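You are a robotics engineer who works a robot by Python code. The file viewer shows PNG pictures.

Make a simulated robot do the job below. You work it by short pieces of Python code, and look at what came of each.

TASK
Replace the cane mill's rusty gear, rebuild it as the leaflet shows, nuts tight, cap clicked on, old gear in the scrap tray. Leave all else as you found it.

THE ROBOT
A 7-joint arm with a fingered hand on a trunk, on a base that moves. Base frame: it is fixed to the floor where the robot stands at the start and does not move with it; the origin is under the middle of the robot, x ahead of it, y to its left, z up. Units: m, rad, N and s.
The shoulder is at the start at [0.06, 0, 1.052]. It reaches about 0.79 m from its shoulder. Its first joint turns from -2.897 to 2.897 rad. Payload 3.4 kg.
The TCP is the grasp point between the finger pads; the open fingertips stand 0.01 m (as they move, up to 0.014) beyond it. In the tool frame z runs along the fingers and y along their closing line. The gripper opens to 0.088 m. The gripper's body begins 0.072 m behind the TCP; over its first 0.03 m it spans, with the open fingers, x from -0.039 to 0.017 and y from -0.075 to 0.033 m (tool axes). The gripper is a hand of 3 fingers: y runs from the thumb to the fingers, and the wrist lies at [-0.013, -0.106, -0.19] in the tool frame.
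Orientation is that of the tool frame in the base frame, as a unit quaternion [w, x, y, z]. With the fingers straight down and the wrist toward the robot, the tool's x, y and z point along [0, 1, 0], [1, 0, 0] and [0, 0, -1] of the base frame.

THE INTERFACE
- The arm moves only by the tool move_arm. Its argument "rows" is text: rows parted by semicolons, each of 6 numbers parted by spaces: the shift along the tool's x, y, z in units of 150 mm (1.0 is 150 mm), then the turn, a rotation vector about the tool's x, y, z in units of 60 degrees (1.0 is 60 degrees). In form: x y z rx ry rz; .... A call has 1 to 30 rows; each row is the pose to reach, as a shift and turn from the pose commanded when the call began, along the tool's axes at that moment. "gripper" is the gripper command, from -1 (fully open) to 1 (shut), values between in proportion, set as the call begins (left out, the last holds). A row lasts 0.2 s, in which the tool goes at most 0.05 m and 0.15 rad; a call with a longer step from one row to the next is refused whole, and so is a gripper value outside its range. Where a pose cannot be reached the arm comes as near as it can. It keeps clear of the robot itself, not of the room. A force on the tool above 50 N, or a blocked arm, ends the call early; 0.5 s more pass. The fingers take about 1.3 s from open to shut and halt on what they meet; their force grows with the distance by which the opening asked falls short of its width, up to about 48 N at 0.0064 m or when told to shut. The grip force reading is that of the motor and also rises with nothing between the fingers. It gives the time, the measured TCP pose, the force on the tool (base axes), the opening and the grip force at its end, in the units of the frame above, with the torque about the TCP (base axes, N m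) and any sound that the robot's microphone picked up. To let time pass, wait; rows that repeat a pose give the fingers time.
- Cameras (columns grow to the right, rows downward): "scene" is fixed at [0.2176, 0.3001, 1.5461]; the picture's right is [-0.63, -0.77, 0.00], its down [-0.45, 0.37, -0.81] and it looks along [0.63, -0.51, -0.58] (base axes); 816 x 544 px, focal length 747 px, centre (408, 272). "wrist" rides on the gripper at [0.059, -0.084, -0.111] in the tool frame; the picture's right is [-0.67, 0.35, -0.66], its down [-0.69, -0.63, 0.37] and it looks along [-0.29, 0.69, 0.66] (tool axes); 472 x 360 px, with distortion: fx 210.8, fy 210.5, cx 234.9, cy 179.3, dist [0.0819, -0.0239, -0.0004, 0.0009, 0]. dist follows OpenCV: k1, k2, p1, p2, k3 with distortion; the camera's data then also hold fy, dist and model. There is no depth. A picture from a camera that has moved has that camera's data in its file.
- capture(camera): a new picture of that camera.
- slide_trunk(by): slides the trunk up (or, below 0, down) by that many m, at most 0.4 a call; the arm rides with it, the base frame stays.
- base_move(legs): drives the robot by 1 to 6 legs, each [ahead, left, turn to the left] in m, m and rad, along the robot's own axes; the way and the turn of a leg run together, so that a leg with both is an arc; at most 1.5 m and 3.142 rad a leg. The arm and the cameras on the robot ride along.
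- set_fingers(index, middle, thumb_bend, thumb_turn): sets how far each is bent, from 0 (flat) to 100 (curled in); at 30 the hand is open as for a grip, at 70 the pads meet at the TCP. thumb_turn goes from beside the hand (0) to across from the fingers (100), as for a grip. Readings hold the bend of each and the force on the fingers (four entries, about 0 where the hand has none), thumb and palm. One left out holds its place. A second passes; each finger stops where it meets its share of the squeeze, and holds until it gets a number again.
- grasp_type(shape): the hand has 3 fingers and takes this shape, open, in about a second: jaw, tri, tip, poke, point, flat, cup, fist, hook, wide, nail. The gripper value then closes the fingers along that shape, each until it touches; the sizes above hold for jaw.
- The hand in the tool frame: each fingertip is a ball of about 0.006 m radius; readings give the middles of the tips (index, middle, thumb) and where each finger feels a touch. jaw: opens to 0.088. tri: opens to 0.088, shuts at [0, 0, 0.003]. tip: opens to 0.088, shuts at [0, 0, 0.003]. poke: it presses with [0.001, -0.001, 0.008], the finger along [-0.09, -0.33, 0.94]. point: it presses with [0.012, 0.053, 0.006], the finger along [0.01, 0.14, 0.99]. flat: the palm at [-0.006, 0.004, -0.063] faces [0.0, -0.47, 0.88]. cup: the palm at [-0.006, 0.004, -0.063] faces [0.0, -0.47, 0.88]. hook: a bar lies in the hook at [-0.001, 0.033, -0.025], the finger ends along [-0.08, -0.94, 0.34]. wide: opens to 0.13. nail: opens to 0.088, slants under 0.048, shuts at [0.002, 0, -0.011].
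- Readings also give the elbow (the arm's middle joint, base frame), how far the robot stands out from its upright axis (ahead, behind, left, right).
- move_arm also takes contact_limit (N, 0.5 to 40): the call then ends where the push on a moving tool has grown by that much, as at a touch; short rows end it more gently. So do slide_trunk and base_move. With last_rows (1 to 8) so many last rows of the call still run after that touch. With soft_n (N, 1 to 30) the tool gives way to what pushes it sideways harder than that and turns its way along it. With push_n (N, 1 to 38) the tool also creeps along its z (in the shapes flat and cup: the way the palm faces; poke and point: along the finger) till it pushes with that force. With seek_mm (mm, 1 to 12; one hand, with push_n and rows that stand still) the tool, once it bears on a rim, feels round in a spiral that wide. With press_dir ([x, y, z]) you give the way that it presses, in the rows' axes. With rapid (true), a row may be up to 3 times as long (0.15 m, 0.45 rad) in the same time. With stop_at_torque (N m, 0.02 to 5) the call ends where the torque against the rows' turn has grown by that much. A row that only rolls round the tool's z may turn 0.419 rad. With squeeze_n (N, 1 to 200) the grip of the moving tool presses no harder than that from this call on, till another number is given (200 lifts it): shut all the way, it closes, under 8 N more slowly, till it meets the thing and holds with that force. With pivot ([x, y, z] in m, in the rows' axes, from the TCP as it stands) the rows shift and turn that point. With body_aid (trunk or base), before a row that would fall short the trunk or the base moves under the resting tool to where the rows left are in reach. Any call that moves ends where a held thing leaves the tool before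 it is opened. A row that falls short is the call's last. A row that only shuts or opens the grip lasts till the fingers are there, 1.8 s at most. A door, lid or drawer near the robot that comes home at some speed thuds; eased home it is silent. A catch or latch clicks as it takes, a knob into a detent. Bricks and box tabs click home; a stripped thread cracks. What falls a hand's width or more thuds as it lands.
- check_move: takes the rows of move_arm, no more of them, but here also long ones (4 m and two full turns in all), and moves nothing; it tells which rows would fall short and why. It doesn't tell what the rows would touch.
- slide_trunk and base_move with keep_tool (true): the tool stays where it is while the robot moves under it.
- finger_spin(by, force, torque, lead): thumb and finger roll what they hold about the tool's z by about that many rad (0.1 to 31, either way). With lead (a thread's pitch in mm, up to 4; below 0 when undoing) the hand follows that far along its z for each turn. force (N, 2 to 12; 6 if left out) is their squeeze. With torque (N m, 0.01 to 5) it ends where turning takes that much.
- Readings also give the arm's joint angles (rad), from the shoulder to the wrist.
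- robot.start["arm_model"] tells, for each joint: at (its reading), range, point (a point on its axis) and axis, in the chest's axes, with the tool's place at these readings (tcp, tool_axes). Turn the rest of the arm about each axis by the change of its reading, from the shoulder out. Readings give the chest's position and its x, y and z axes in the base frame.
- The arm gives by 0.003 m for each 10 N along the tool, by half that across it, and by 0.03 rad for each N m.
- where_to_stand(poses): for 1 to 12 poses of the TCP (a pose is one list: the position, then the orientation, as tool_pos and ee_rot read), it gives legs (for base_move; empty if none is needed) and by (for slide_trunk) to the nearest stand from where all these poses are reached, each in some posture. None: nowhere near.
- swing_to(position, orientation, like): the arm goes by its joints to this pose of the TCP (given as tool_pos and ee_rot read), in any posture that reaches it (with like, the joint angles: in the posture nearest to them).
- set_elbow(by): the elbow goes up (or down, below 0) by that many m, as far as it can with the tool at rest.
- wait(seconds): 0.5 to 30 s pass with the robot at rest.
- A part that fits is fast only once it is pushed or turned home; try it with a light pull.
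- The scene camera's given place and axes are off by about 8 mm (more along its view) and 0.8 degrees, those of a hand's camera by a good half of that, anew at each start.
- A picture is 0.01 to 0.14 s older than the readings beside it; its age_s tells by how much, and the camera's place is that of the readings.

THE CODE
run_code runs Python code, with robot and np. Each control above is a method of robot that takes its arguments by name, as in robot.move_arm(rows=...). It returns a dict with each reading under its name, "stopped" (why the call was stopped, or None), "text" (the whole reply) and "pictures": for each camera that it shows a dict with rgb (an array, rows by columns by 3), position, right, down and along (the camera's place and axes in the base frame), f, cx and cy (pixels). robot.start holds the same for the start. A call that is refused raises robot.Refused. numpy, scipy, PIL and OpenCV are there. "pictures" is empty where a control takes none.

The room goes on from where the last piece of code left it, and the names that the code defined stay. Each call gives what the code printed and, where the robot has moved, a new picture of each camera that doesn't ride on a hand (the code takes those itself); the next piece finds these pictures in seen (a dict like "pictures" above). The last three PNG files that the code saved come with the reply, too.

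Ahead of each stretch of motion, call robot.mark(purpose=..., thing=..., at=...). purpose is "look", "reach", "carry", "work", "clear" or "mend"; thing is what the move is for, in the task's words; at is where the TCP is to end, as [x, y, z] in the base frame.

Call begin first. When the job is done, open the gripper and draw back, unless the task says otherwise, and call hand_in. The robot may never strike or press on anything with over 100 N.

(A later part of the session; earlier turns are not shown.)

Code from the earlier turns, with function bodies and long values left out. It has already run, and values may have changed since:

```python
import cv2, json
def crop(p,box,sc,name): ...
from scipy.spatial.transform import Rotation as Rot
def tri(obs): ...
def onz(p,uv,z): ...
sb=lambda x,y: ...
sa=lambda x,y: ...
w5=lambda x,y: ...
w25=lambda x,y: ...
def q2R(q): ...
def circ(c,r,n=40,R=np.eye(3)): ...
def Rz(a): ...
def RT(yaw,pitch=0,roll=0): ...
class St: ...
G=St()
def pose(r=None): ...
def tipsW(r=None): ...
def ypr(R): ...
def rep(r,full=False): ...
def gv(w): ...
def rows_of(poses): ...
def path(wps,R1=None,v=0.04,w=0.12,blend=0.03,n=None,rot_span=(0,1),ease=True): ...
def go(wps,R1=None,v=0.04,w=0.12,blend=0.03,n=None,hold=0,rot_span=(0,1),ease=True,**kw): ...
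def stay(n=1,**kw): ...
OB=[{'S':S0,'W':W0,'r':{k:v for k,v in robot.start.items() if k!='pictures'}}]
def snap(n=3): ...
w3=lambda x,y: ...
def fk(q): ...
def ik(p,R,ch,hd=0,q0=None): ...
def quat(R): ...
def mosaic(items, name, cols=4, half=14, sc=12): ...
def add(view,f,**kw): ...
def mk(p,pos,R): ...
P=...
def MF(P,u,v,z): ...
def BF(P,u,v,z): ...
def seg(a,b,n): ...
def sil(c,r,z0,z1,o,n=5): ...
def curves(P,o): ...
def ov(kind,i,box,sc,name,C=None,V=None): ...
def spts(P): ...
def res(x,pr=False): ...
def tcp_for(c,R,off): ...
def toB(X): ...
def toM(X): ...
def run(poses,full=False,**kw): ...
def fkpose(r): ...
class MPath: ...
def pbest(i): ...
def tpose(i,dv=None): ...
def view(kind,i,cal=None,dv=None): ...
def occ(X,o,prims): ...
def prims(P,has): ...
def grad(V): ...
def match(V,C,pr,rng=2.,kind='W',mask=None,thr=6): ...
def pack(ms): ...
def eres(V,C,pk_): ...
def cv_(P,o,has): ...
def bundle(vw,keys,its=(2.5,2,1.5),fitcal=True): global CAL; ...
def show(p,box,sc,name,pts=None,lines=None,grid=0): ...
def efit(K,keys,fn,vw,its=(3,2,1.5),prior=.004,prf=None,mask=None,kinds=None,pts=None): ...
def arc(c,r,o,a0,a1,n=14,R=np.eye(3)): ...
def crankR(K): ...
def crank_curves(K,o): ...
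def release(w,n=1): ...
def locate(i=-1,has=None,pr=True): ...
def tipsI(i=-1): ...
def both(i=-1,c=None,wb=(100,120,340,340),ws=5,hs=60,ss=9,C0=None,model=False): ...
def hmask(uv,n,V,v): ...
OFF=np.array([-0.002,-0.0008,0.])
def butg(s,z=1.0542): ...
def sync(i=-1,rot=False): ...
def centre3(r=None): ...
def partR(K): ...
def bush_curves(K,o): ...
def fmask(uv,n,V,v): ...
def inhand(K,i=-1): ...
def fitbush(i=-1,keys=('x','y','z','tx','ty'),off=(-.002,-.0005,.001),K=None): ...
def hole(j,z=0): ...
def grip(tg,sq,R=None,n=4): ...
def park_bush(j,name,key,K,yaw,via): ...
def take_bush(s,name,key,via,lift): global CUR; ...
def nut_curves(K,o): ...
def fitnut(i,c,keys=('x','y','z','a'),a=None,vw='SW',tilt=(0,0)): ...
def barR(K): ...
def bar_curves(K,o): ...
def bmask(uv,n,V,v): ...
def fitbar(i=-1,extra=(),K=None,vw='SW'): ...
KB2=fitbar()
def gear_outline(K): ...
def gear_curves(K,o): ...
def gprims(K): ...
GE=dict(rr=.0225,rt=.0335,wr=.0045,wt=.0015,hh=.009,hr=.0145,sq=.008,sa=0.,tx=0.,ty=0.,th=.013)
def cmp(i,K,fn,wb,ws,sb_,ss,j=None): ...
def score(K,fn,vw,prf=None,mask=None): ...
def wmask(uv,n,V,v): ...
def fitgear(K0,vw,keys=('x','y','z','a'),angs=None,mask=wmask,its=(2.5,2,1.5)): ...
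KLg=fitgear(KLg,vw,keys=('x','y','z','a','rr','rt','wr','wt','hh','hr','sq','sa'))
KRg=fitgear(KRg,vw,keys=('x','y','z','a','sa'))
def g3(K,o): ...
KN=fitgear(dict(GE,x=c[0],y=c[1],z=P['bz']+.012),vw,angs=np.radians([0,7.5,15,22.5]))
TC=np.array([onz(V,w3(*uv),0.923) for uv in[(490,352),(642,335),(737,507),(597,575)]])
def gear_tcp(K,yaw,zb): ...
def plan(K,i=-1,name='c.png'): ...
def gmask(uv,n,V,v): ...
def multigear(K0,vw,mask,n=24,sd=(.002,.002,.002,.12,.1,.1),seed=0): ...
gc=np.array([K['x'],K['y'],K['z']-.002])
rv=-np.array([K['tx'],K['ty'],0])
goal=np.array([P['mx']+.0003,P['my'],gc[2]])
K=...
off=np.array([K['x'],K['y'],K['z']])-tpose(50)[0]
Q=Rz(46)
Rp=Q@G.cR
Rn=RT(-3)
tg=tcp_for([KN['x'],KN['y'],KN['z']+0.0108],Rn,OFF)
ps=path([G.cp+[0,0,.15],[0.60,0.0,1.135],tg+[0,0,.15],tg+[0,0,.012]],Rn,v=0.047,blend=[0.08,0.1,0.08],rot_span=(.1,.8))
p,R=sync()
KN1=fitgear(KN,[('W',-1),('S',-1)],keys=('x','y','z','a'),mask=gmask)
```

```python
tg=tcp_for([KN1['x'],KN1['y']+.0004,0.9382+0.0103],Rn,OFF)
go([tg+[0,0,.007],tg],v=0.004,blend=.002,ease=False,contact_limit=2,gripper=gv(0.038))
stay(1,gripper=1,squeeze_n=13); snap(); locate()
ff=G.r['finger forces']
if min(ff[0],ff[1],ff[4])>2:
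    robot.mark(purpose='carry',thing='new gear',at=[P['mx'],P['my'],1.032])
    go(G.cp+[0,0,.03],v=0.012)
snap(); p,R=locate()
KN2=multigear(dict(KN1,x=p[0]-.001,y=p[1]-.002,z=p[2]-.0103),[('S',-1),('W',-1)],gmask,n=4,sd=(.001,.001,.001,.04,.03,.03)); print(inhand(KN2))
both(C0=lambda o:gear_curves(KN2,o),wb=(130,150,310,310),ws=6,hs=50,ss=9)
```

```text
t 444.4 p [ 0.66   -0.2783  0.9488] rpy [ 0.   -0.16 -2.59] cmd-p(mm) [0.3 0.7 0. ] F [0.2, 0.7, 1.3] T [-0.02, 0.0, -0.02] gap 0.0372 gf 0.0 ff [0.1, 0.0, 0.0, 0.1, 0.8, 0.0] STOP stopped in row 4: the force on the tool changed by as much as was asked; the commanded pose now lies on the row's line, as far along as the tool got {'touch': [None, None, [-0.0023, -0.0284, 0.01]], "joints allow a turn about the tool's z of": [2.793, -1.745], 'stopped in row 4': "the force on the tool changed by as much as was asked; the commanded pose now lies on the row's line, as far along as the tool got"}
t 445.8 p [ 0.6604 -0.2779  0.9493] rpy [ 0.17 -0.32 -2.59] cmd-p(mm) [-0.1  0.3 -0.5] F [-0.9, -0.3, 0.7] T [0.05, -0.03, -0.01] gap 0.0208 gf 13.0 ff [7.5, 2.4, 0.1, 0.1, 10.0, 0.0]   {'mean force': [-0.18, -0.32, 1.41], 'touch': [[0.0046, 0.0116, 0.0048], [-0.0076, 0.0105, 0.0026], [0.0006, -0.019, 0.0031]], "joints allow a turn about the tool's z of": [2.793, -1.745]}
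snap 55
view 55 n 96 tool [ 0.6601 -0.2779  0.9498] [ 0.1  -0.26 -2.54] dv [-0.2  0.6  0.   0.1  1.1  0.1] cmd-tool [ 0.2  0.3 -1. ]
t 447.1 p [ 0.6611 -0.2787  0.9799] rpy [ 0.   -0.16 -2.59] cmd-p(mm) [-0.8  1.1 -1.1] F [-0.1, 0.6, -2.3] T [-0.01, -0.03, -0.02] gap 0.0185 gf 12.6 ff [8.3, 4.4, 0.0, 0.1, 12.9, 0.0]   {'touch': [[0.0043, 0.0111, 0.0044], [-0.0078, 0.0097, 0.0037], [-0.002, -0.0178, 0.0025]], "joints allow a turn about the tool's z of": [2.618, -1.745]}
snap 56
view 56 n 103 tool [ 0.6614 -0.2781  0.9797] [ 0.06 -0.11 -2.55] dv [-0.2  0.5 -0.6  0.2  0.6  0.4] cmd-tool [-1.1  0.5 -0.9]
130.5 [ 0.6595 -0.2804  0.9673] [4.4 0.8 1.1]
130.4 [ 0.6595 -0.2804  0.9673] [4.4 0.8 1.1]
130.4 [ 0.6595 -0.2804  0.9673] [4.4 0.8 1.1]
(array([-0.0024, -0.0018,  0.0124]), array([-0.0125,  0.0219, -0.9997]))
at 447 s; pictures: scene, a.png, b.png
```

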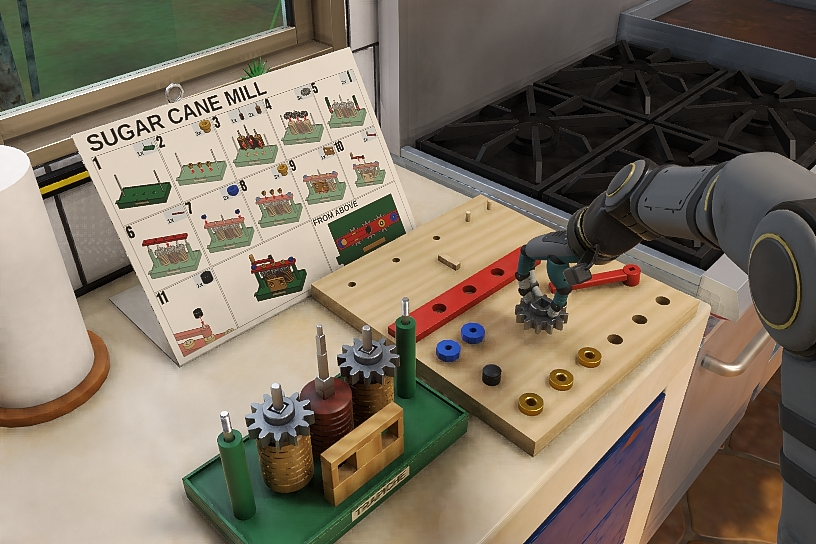

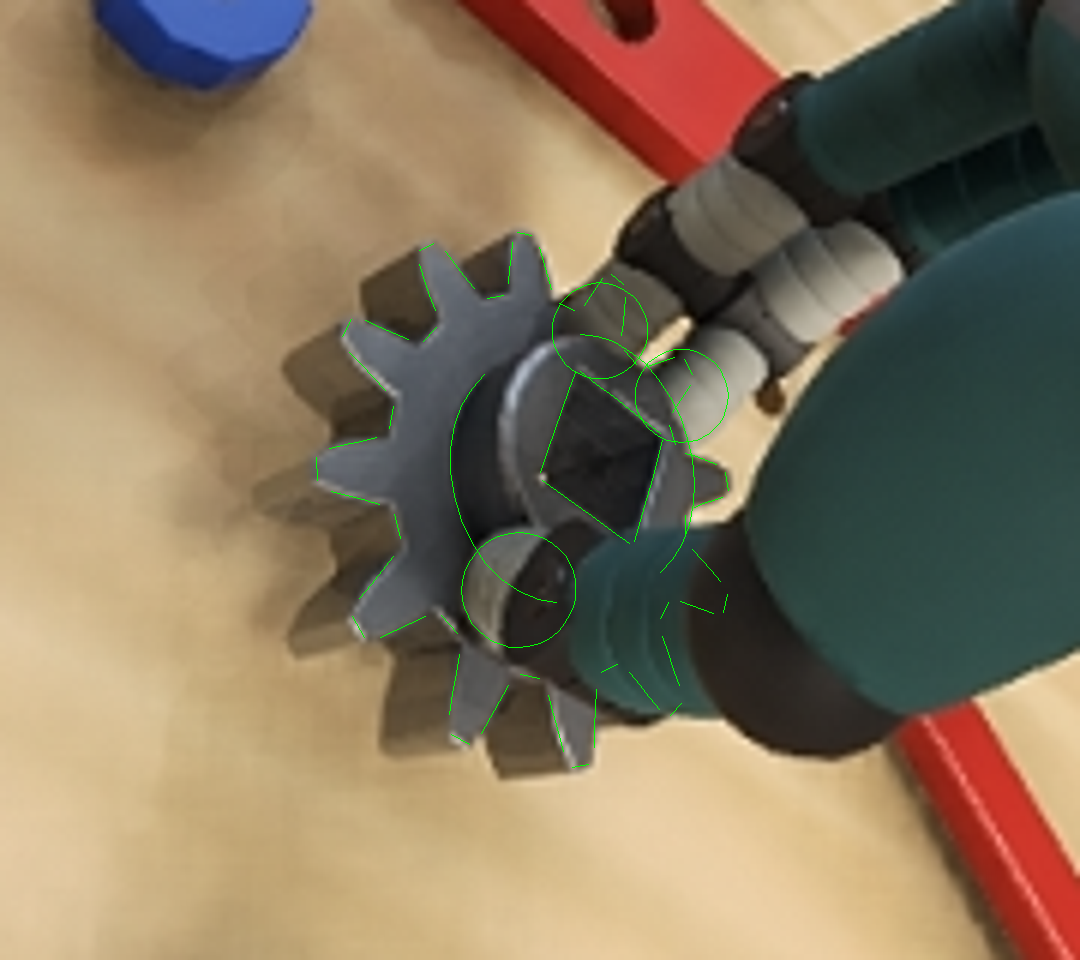

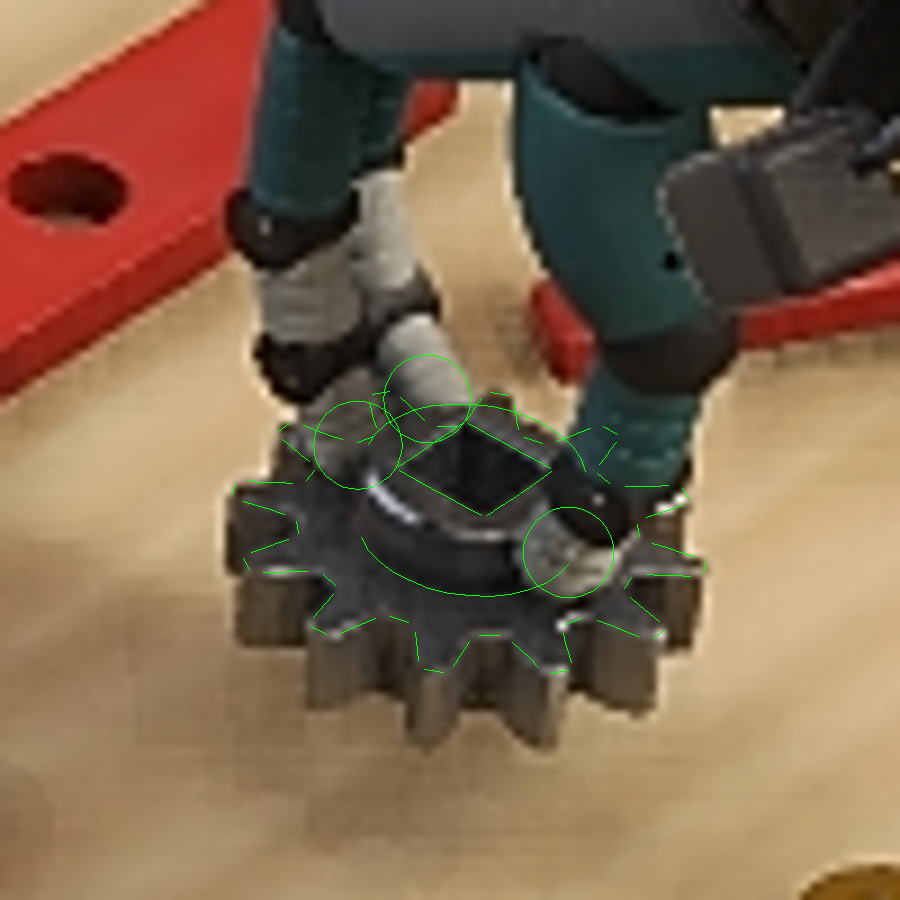

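```python
rep(robot.wait(seconds=3)); snap(); locate()
a,b=[cv2.cvtColor(OB[i]['W']['rgb'],cv2.COLOR_RGB2GRAY).astype(np.float32) for i in(56,57)]
def shift(a,b,box):
    x0,y0,x1,y1=box; w=np.eye(2,3,dtype=np.float32); cc,w=cv2.findTransformECC(a[y0:y1,x0:x1],b[y0:y1,x0:x1],w,cv2.MOTION_TRANSLATION,(3,100,1e-6),None,3); return w[:,2].round(3),round(cc,3)
print('hub shift px',shift(a,b,(205,205,243,240)))
vw=[('S',57),('W',50)]
KLg=fitgear(KLg,vw,keys=('x','y','a')); KRg=fitgear(KRg,[('S',57)],keys=('x','y','a'))
def shaft_curves(K,o):
    ax=np.array([K['ty'],-K['tx'],1.]); c=lambda z:np.array([K['x'],K['y'],1.0063])+ax*(z-1.0063); C={}
    an=K['a']+np.pi/4+np.arange(5)*np.pi/2; U=np.stack([np.cos(an),np.sin(an),0*an],1)*2**.5
    for j in range(4):
        m=(U[j]+U[j+1]); vis=m@(o-c(1.01))>0; visp=(U[j]+U[(j-1)%4])@(o-c(1.01))>0
        if vis: C['b%d'%j]=seg(c(1.0063)+U[j]*K['s0'],c(1.0063)+U[j+1]*K['s0'],8); C['t%d'%j]=seg(c(K['z1'])+U[j]*K['s1'],c(K['z1'])+U[j+1]*K['s1'],6)
        if vis or visp: C['v%d'%j]=seg(c(1.0063)+U[j]*K['s0'],c(1.017)+U[j]*K['s0'],6)
    C['rol']=circ(c(1.0063),K['rr'],50)
    for n,(z0,z1,r) in enumerate([(1.032,1.06,K['r1']),(1.085,1.094,K['r2'])]):
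        for j,l in enumerate(sil(c((z0+z1)/2),r,z0,z1,o,8)): C['s%d%d'%(n,j)]=l+np.outer(l[:,2]-(z0+z1)/2,[ax[0],ax[1],0])
    return C
KS=dict(x=P['mx']+.001,y=P['my'],tx=0,ty=.015,a=np.radians(10),s0=.0066,s1=.005,z1=1.029,rr=.026,r1=.005,r2=.0025)
KS=efit(KS,list(KS),shaft_curves,vw,its=(2.5,2,1.5),prior=dict(a=.1,tx=.02,ty=.02),kinds='S',mask=lambda uv,n,V,v:np.full(len(uv),v[0]=='W' and n.startswith('s'))); print(np.degrees(KS['a']))
cmp(50,KS,shaft_curves,(130,215,220,300),12,(285,315,365,430),10,57)
```

```text
t 450.1 p [ 0.661  -0.2787  0.9797] rpy [ 0.   -0.16 -2.59] cmd-p(mm) [-0.7  1.1 -0.9] F [0.9, -0.5, -2.7] T [0.0, 0.0, 0.0] gap 0.0185 gf 12.8 ff [8.2, 4.6, 0.0, 0.1, 12.9, 0.0]   {'mean force': [0.01, 0.0, -2.53], 'touch': [[0.0033, 0.0108, 0.004], [-0.0075, 0.0102, 0.0042], [-0.0011, -0.0176, 0.003]]}
snap 57
view 57 n 104 tool [ 0.6612 -0.2781  0.9795] [ 0.05 -0.12 -2.54] dv [-0.3  0.5 -0.6  0.1  0.6  0.7] cmd-tool [-0.8  0.5 -0.7]
hub shift px (array([ 0.007, -0.021], dtype=float32), 1.0)
gear 234.1 {'x': 0.6697, 'y': 0.0794, 'a': 0.4364} deg 25.0
gear 113.4 {'x': 0.681, 'y': -0.0336, 'a': 0.3509} deg 20.1
n [114, 91] cost 66.6 {'x': 0.6757, 'y': 0.0239, 'tx': 0.0029, 'ty': -0.0008, 'a': 0.1092, 's0': 0.0065, 's1': 0.0049, 'z1': 1.0297, 'rr': 0.0257, 'r1': 0.0048, 'r2': 0.0027}
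6.2563002363526525
at 450 s; pictures: scene, a.png, b.png
```

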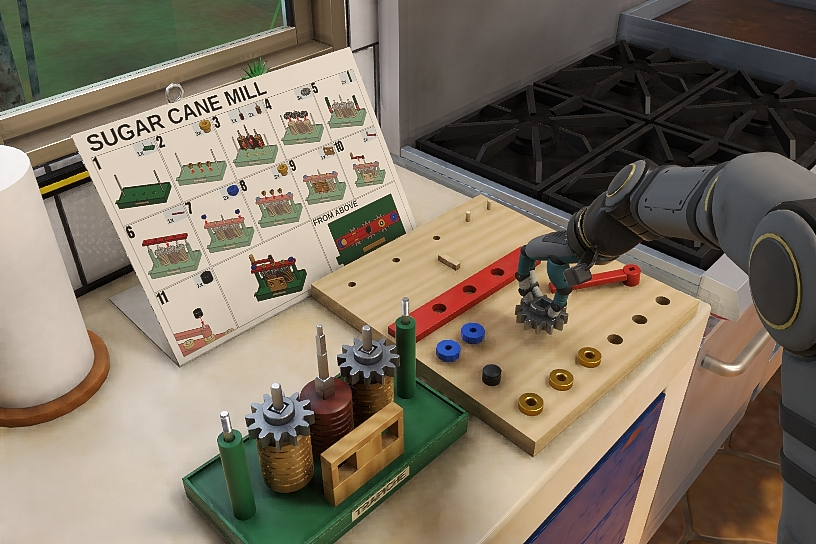

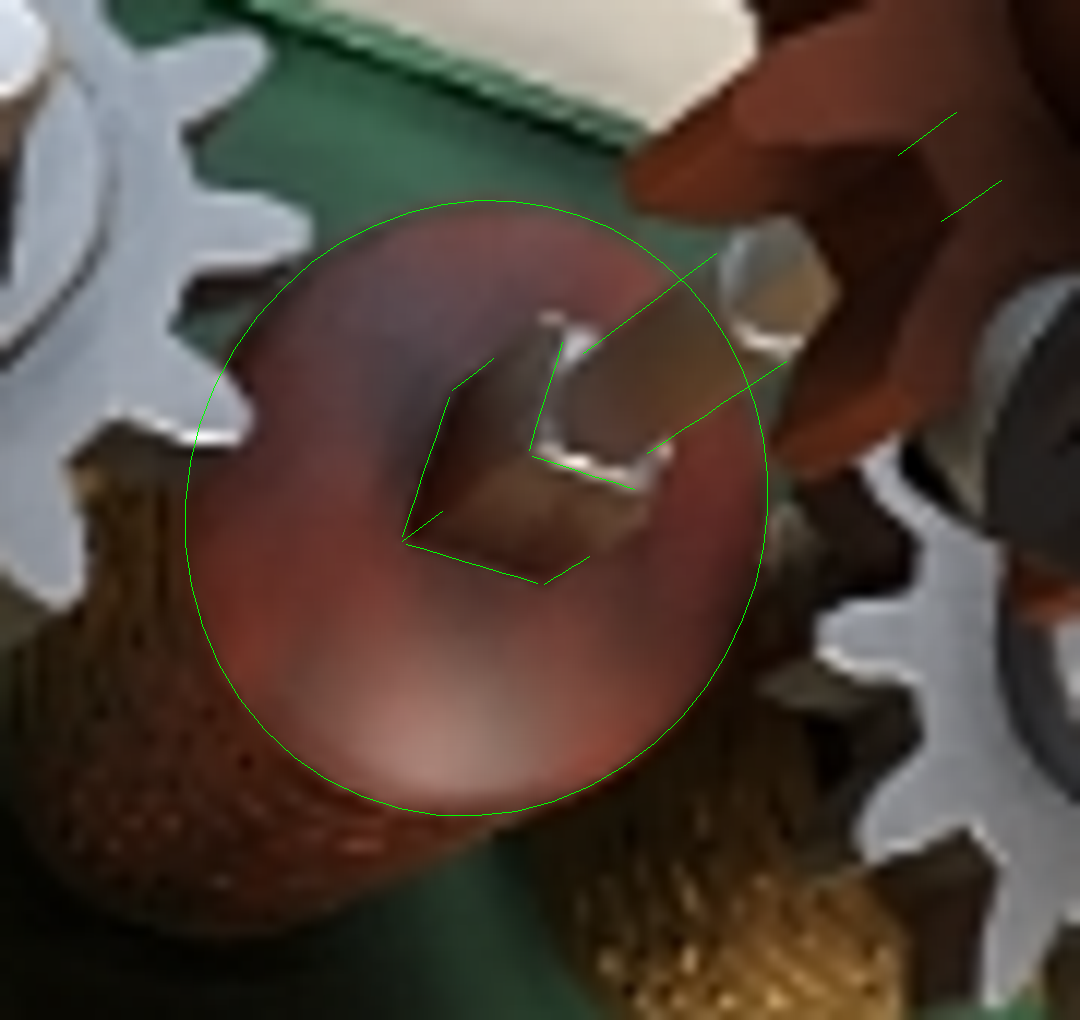

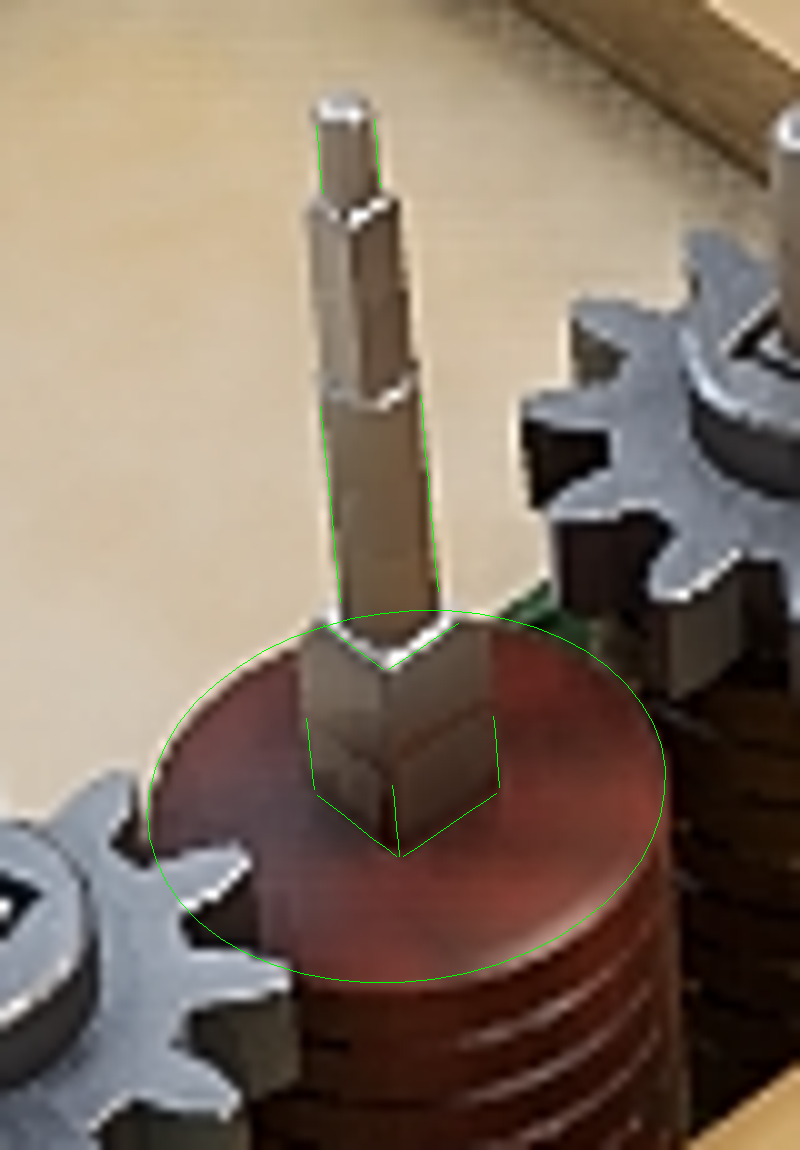

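```python
def dense(K):
    O=gear_outline(K)[:,:2]+[K['x'],K['y']]; return np.concatenate([np.linspace(O[j],O[(j+1)%48],8) for j in range(48)])
def clear(K):
    D=dense(K); out=[]
    for N in(KLg,KRg):
        poly=np.float32((gear_outline(N)[:,:2]+[N['x'],N['y']])*1000); near=D[np.linalg.norm(D-[N['x'],N['y']],axis=1)<.037]*1000
        out.append(min(-cv2.pointPolygonTest(poly,(float(a),float(b)),True) for a,b in near))
    return np.round(out,2)
for du in(-.001,0,.001):
    print(du,[(a,clear(dict(GE,x=.6755+du,y=.0232,a=np.radians(a))).tolist()) for a in(3,4,5,6,7)])
def align(Kc,goal,ang,i=-1,lev=1.):
    # tool pose that puts the held part's reference point at goal, level, turned to ang
    p,R=tpose(i); c=np.array([Kc['x'],Kc['y'],Kc['z']]); Q=Rz(ang)@Rot.from_rotvec(-lev*np.array([Kc['tx'],Kc['ty'],0])).as_matrix(); return np.array(goal)+Q@(p-c),Q@R
tg,R1=align(KN2,[.6756,.0236,1.1165],5.0-np.degrees(KN2['a']),56,lev=.7); print(tg,ypr(R1))
G.cp,G.cR=tpose(57)[0].copy(),RT(-2.55,-.1,.05)
robot.mark(purpose='carry',thing='new gear',at=list(tg-[0,0,.096]))
go([G.cp+[0,0,.165],tg+[0,0,.016],tg],R1,v=0.03,blend=[0.09,0.014]); snap(); p,R=locate()
KN3=multigear(dict(KN2,x=.6756,y=.0236,z=1.1165,a=np.radians(5),tx=0,ty=0,on=0),[('S',-1),('W',-1)],gmask,n=4,sd=(.001,.001,.001,.04,.03,.03)); print(inhand(KN3))
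both(C0=lambda o:gear_curves(KN3,o),wb=(130,150,310,310),ws=6,hs=60,ss=9)
```

```text
-0.001 [(3, [-0.26, -1.09]), (4, [-0.77, -0.62]), (5, [-1.27, -0.15]), (6, [-1.77, 0.33]), (7, [-2.26, 0.81])]
0 [(3, [0.69, -0.25]), (4, [0.19, 0.22]), (5, [-0.32, 0.69]), (6, [-0.81, 1.08]), (7, [-1.31, 0.61])]
0.001 [(3, [0.35, 0.59]), (4, [0.79, 1.06]), (5, [0.64, 0.63]), (6, [0.14, 0.16]), (7, [-0.36, -0.31])]
[0.6773 0.026  1.1289] [-0.4864 -0.9097 -1.9838]
t 454.9 p [0.6786 0.0274 1.1293] rpy [-0.79 -0.99 -2.1 ] cmd-p(mm) [-1.3 -1.4 -0.4] F [-0.6, 0.8, -1.6] T [-0.01, 0.01, 0.0] gap 0.0183 gf 13.0 ff [9.0, 5.6, 0.0, 0.0, 13.2, 0.0]   {'touch': [[0.0035, 0.0108, 0.0044], [-0.0076, 0.0098, 0.004], [-0.0002, -0.0184, 0.0027]], "joints allow a turn about the tool's z of": [1.571, -1.92]}
snap 58
view 58 n 123 tool [0.6778 0.0271 1.129 ] [-0.77 -0.99 -2.08] dv [-0.7 -0.6 -0.4  0.2  0.5  0.3] cmd-tool [-0.5 -1.  -0.1]
134.5 [0.6754 0.0254 1.1172] [5.6 0.7 0.2]
134.4 [0.6754 0.0254 1.1172] [5.6 0.7 0.2]
134.4 [0.6754 0.0254 1.1172] [5.6 0.6 0.2]
(array([-0.0016, -0.0025,  0.0118]), array([-0.0248,  0.0209, -0.9995]))
at 455 s; pictures: scene, a.png, b.png
```

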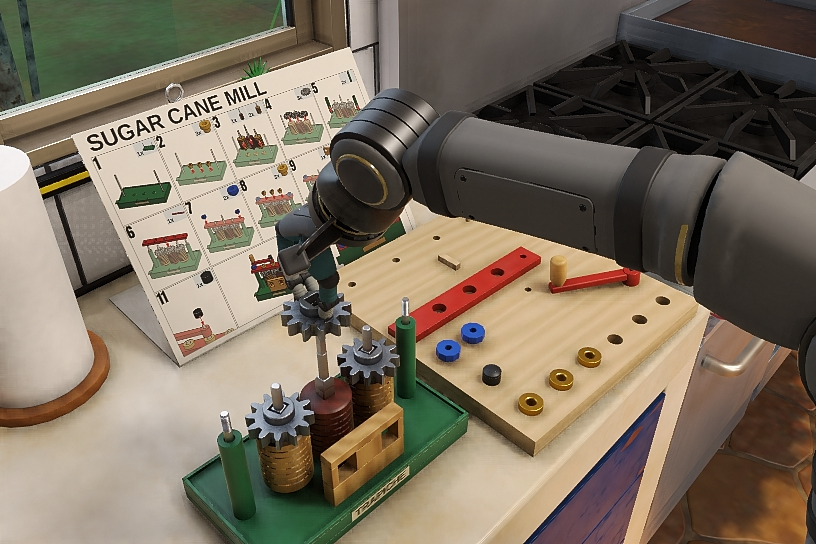

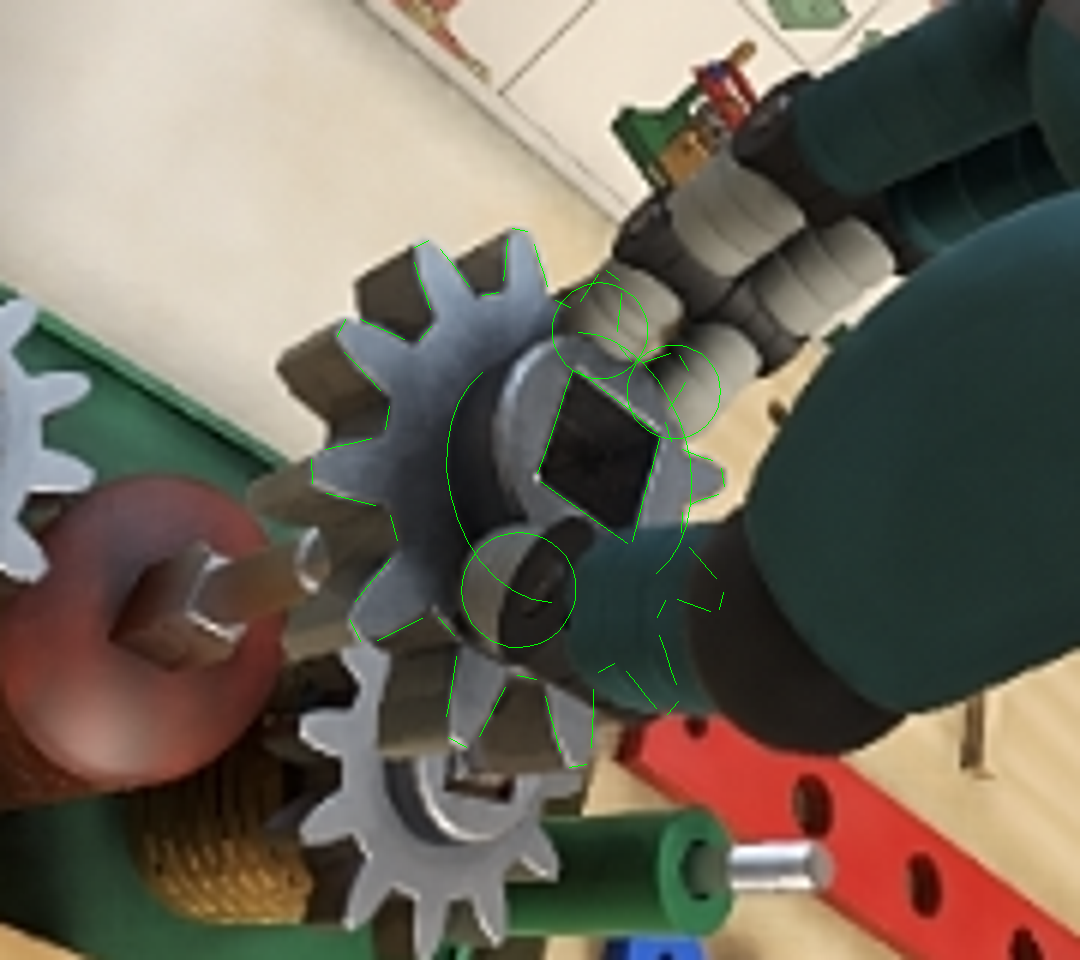

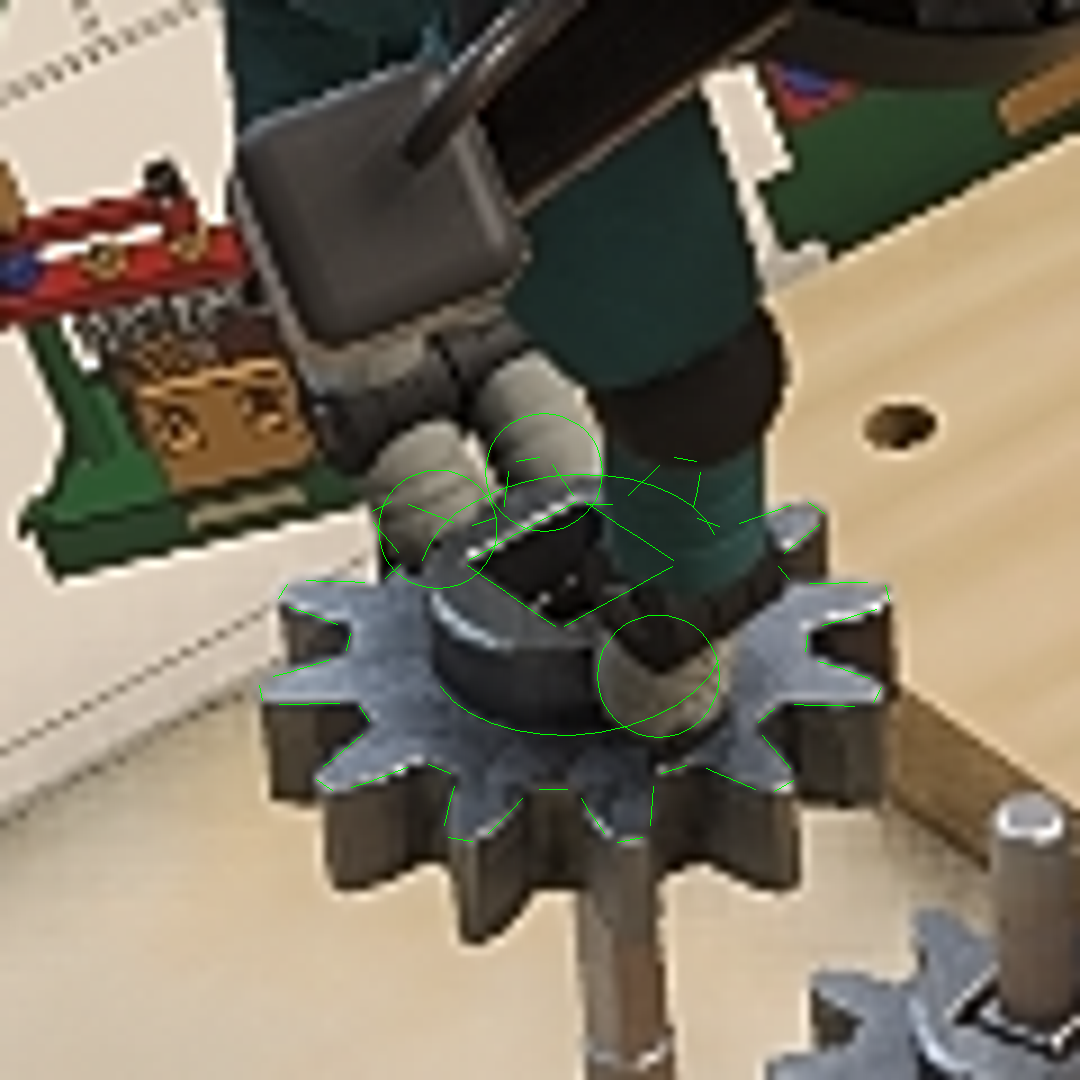

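```python
G.cp,G.cR=tpose(58); G.cp=G.cp.copy()
GOAL=np.array([.6761,.0234,0])
tg,R1=align(KN3,GOAL+[0,0,1.048],4.1-np.degrees(KN3['a']),58,lev=.7)
go([tg+[0,0,.064],tg],R1,v=0.007,blend=.003,rot_span=(0,.2),contact_limit=2.5); snap(); p,R=locate()
KN4=multigear(dict(KN3,x=GOAL[0],y=GOAL[1],z=p[2]-.012,a=np.radians(4.1),tx=0,ty=0,on=1),[('S',-1),('W',-1)],gmask,n=3,sd=(.001,.001,.001,.04,.03,.03)); print(inhand(KN4),clear(KN4))
both(C0=lambda o:gear_curves(KN4,o),wb=(110,150,310,320),ws=6,hs=60,ss=9)
```

```text
t 458.6 p [0.6792 0.0251 1.0596] rpy [-0.86 -1.08 -3.72] cmd-p(mm) [-0.8 -0.   0.2] F [0.1, -0.1, -1.7] T [0.01, -0.01, 0.0] gap 0.0183 gf 13.3 ff [8.9, 5.6, 0.0, 0.0, 13.2, 0.0]   {'touch': [[0.0037, 0.0114, 0.0042], [-0.0067, 0.0102, 0.0045], [0.0, -0.0175, 0.0027]], "joints allow a turn about the tool's z of": [1.92, -2.269]}
snap 59
view 59 n 114 tool [0.6786 0.0248 1.0592] [-0.79 -1.05 -3.71] dv [-0.4 -0.2  0.1  0.2  0.5  0.7] cmd-tool [-0.2  0.3  0.6]
133.8 [0.676  0.0235 1.0477] [ 3.4  0.4 -0. ]
133.8 [0.676  0.0235 1.0477] [ 3.4  0.4 -0. ]
133.7 [0.676  0.0235 1.0477] [ 3.4  0.4 -0. ]
(array([-0.0014, -0.0027,  0.0115]), array([-0.0201,  0.018 , -0.9996])) [0.73 0.53]
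at 459 s; pictures: scene, a.png, b.png
```

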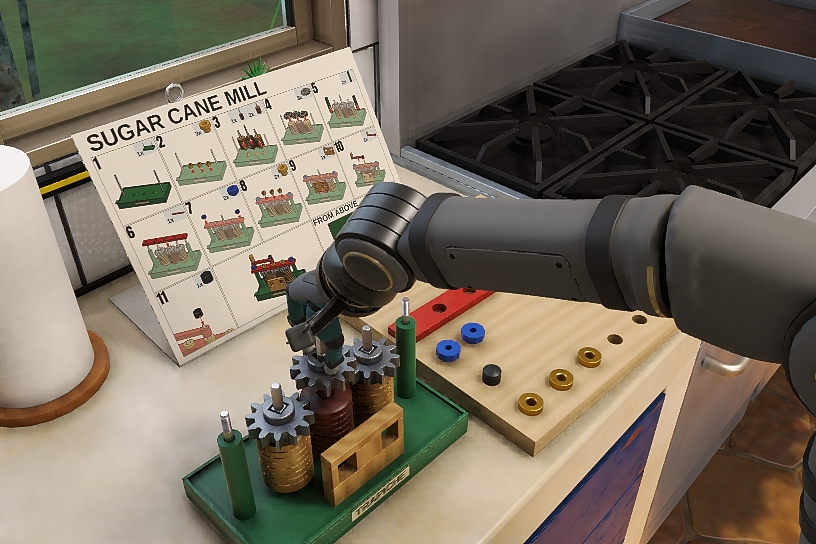

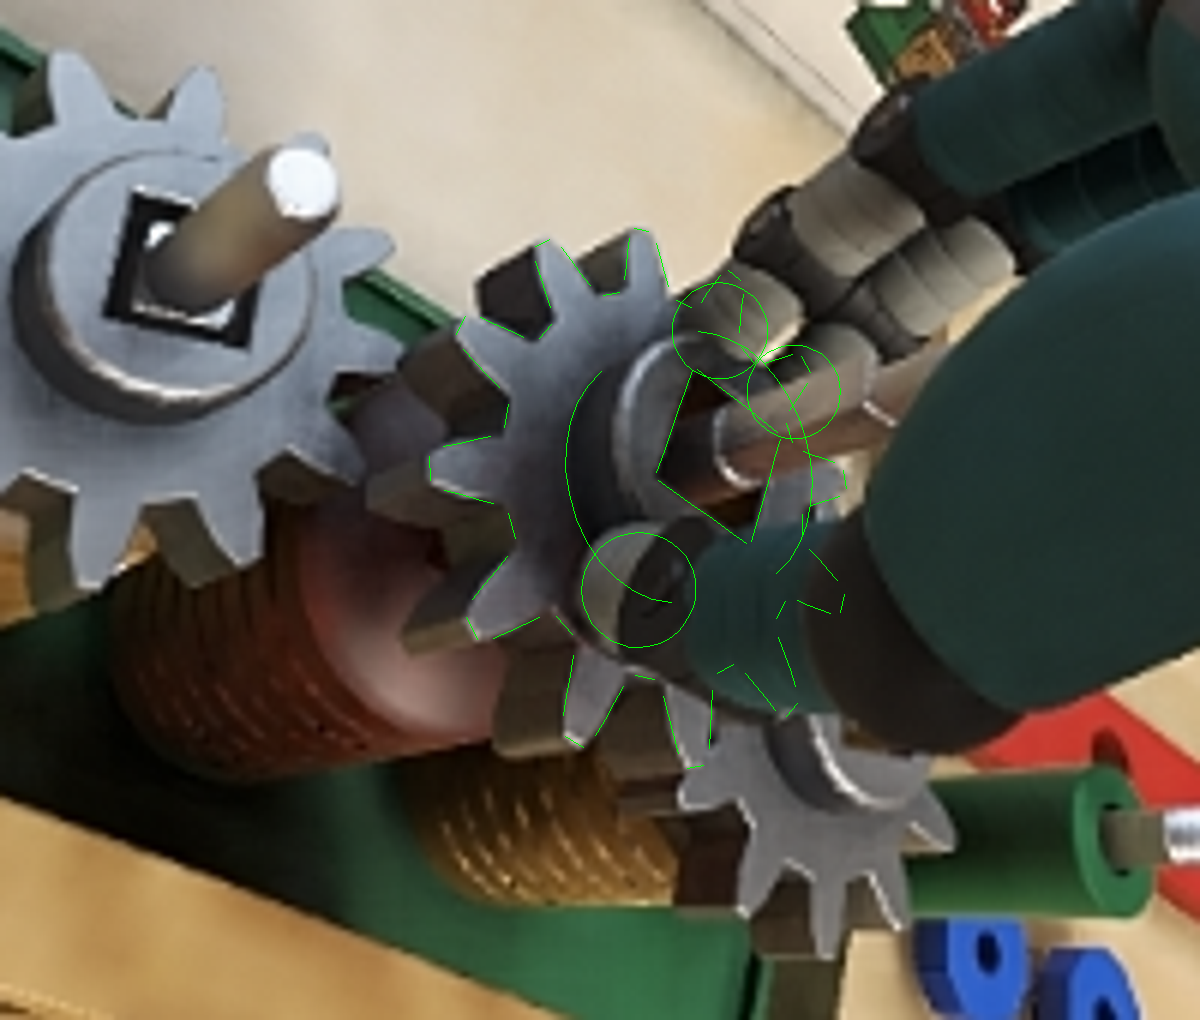

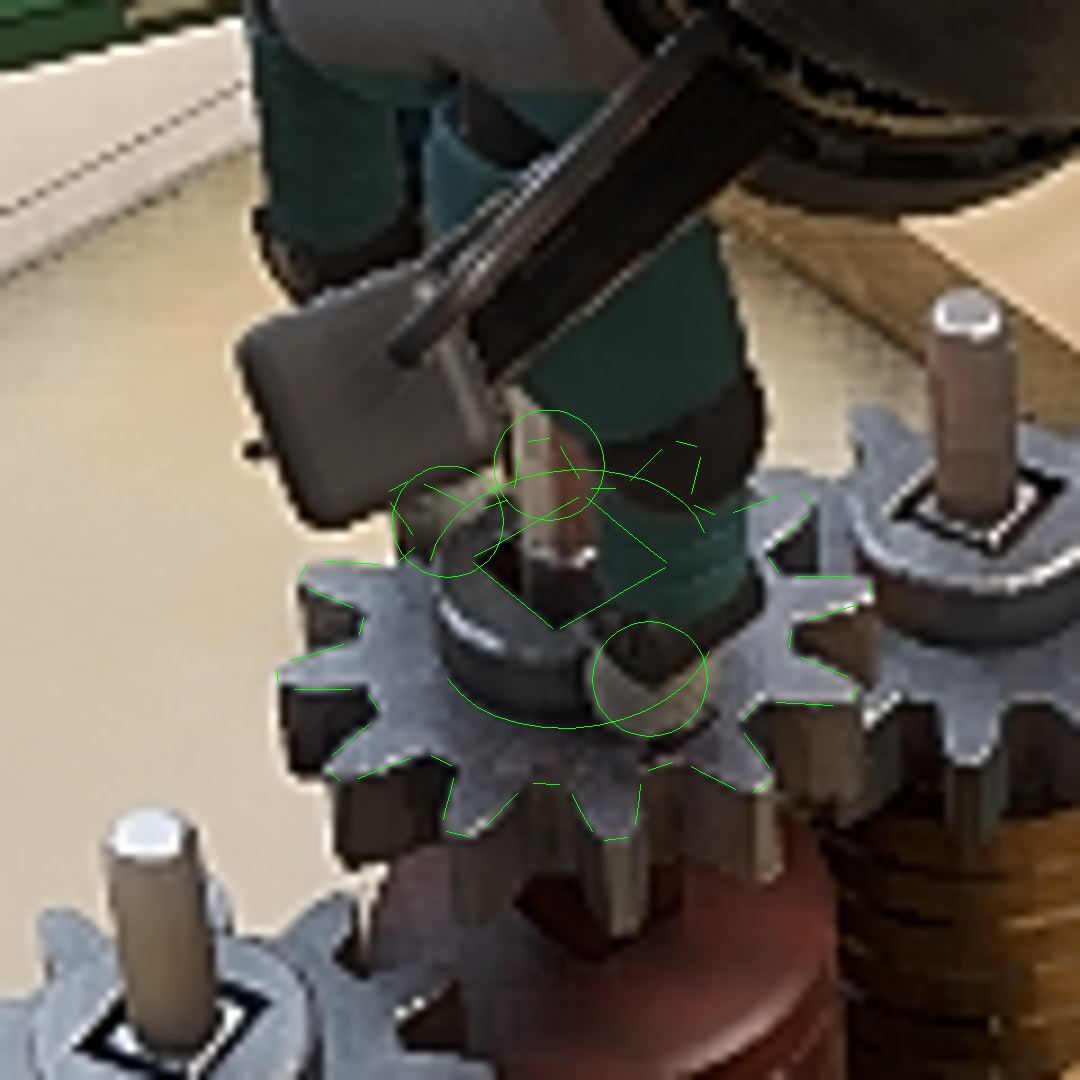

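```python
go(G.cp+[0,0,-.031],Rz(0.3)@G.cR,v=0.003,ease=False,rot_span=(0,.1),contact_limit=4,full=True); snap(); p,R=locate()
KN5=multigear(dict(KN4,z=p[2]-.0115),[('S',-1),('W',-1)],gmask,n=3,sd=(.001,.001,.001,.04,.03,.03)); print(inhand(KN5))
both(C0=lambda o:gear_curves(KN5,o),wb=(110,150,310,320),ws=6,hs=60,ss=9)
```

```text
time_s: 461.7
tool_pos: [0.6777, 0.0236, 1.0302]
ee_rot: [0.011, 0.73, 0.684, 0.001]
force: [-0.3, 0.2, -0.8]
ft_torque: [-0.04, 0.02, 0.01]
finger_gap: 0.0193
gripper_force: 12.7
shape: jaw
bend: [62.0, 63.0, 56.0, 100.0]
finger forces: [8.8, 6.2, 0.0, 0.0, 14.1, 0.0]
fingertips: [[0.0045, 0.0134, 0.0043], [-0.0086, 0.0142, 0.0038], [0.0001, -0.0218, 0.0016]]
touch: [[0.0035, 0.0103, 0.0037], [-0.0073, 0.0097, 0.0037], [0.0001, -0.0185, 0.0039]]
joint angles: [-0.185, 0.101, 0.075, 1.869, -0.401, 0.572, 0.59]
elbow: [0.2814, -0.0568, 1.3059]
joints allow a turn about the tool's z of: [1.92, -0.175]
trunk travel left (down, up): [-0.527, 0.063]
robot x, y, heading: [0.162, -0.0678, -0.002]
stands out: [0.563, 0.274, 0.269, 0.268]
chest position: [0.1626, -0.0676, 1.0529]
chest axes: [[1.0, -0.0015, 0.0003], [0.0015, 1.0, -0.0007], [-0.0003, 0.0007, 1.0]]
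stopped in row 11: the force on the tool changed by as much as was asked; the commanded pose now lies on the row's line, as far along as the tool got
snap 60
view 60 n 113 tool [0.6784 0.0256 1.0314] [-0.8  -1.   -3.69] dv [ 0.1  0.7  0.6 -0.6  0.1  0.6] cmd-tool [-0.  -0.5 -1.2]
133.0 [0.6755 0.0242 1.0205] [3.7 0.2 0.3]
133.0 [0.6755 0.0242 1.0205] [3.7 0.2 0.3]
133.0 [0.6755 0.0242 1.0205] [3.7 0.2 0.3]
(array([-0.0014, -0.003 ,  0.0108]), array([-0.0172,  0.0227, -0.9996]))
at 462 s; pictures: scene, a.png, b.png
```

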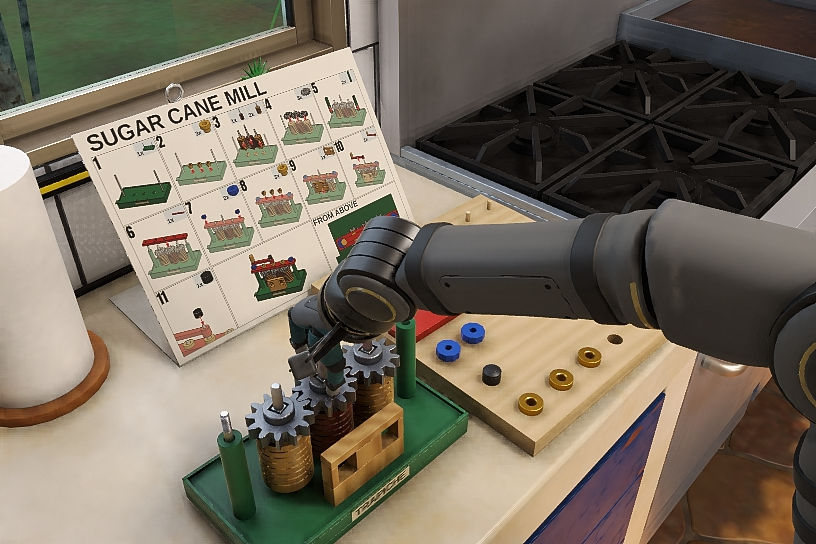

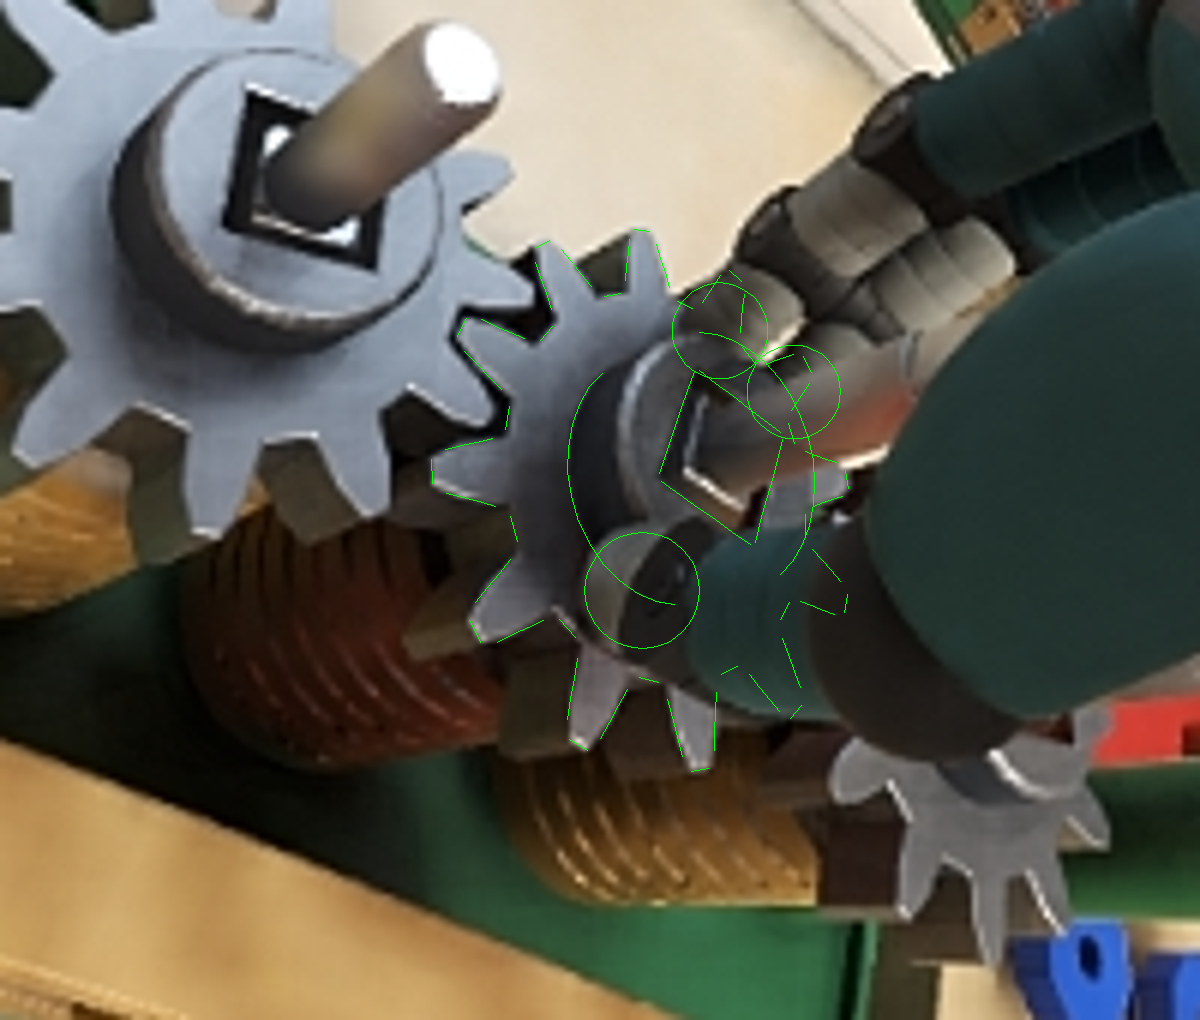

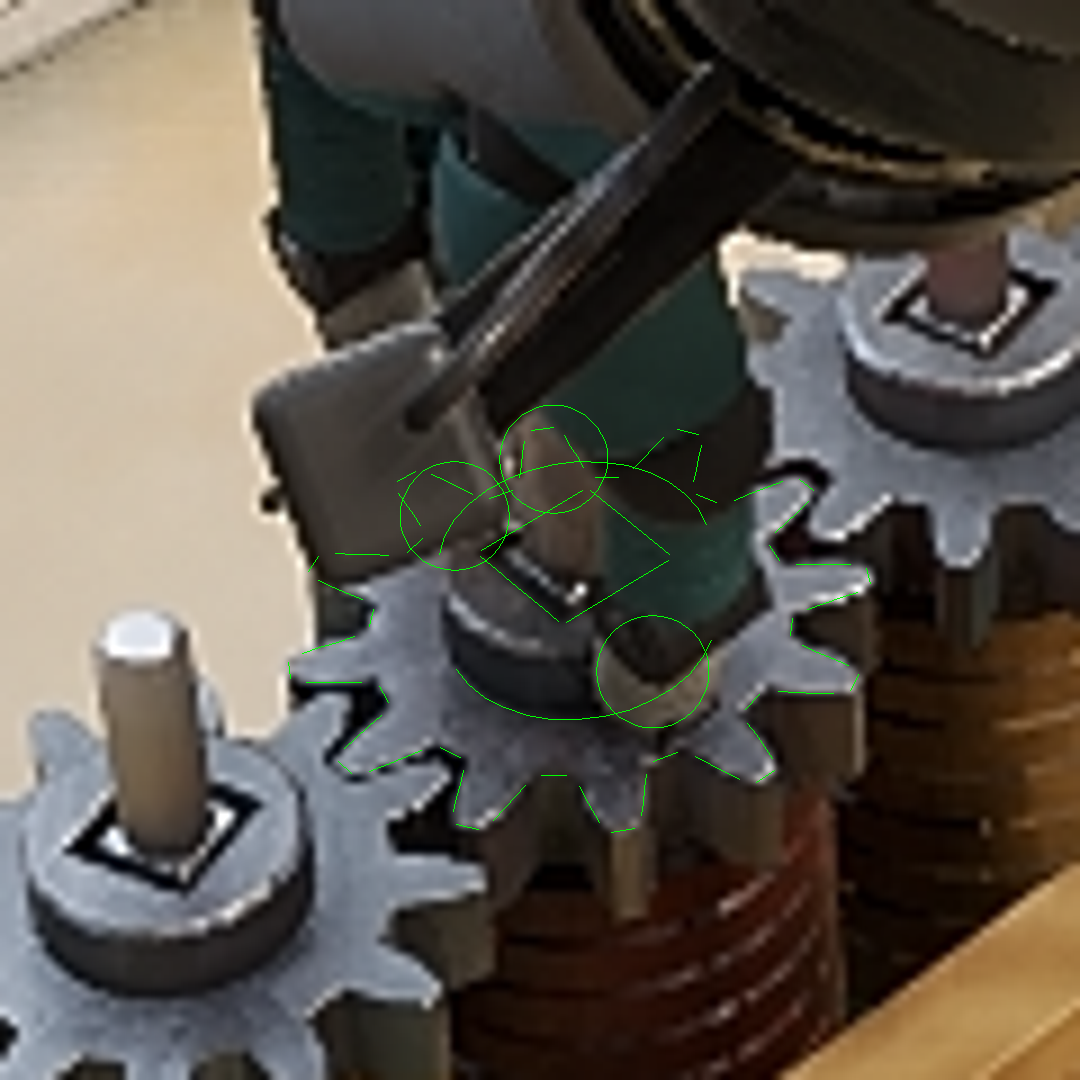

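```python
G.cp=tpose(60)[0].copy()
robot.mark(purpose='clear',thing='new gear',at=list(G.cp+[0,0,.09]))
run([(G.cp+[0,0,.0006],G.cR),(G.cp+[0,0,.001],G.cR),(G.cp+[0,0,.002],G.cR)],gripper=gv(0.056))
Rb=RT(4.0); tg=tcp_for([KB2['x'],KB2['y'],0.9355],Rb,[-.0015,-.0008,0])
robot.mark(purpose='reach',thing='top bar',at=list(tg))
go([G.cp+[0,0,.105],tg+[0,0,.18],tg+[0,0,.014]],Rb,v=0.043,blend=[0.025,0.09],rot_span=(.2,.85)); snap(); p,R=sync()
KB3=fitbar(-1,K=dict(KB2))
KN6=fitgear(dict(KN5,tx=0,ty=0),[('S',-1)],keys=('x','y','a'))
both(hs=130,ss=4.5,wb=(0,0,400,360),ws=3,C0=lambda o:{**bar_curves(KB3,o)})
V=view('S',-1); ov('S',-1,(210,290,430,500),5,'c.png',gear_curves(KN6,V['position']))
```

```text
t 463.9 p [0.6787 0.0238 1.0342] rpy [-0.61 -1.16 -3.8 ] cmd-p(mm) [-0.3  1.8 -0.8] F [1.0, 0.3, 0.5] T [0.01, -0.02, 0.01] gap 0.0559 gf 0.1 ff [0.0, 0.0, 0.1, 0.1, 0.1, 0.1]   {"joints allow a turn about the tool's z of": [1.92, -0.175]}
t 467.8 p [ 0.775  -0.2681  0.9481] rpy [ 0.16 -0.17  3.97] cmd-p(mm) [-0.5  1.1  1.4] F [0.5, 0.1, -0.1] T [0.01, 0.0, -0.01] gap 0.0559 gf 0.1 ff [0.1, 0.1, 0.0, 0.1, 0.0, 0.0]   {"joints allow a turn about the tool's z of": [1.745, -0.698]}
snap 61
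view 61 n 68 tool [ 0.775  -0.2685  0.9485] [ 0.15 -0.19  3.96] dv [ 0.2  0.1  0.2 -0.2 -0.1  0.4] cmd-tool [-0.5  1.5  1. ]
n [198, 146] cost 60.1 {'x': 0.7738, 'y': -0.2682, 'z': 0.9367, 'a': 0.0711, 'd': 0.0019, 'e': -0.0008}
in hand [ 0.0004 -0.0012  0.0119] deg [ 4.08  0.11 -0.05] hand [ 0.15 -0.19  3.96]
gear 115.5 {'x': 0.675, 'y': 0.024, 'a': 0.0655} deg 3.8
at 468 s; pictures: scene, a.png, b.png, c.png
```

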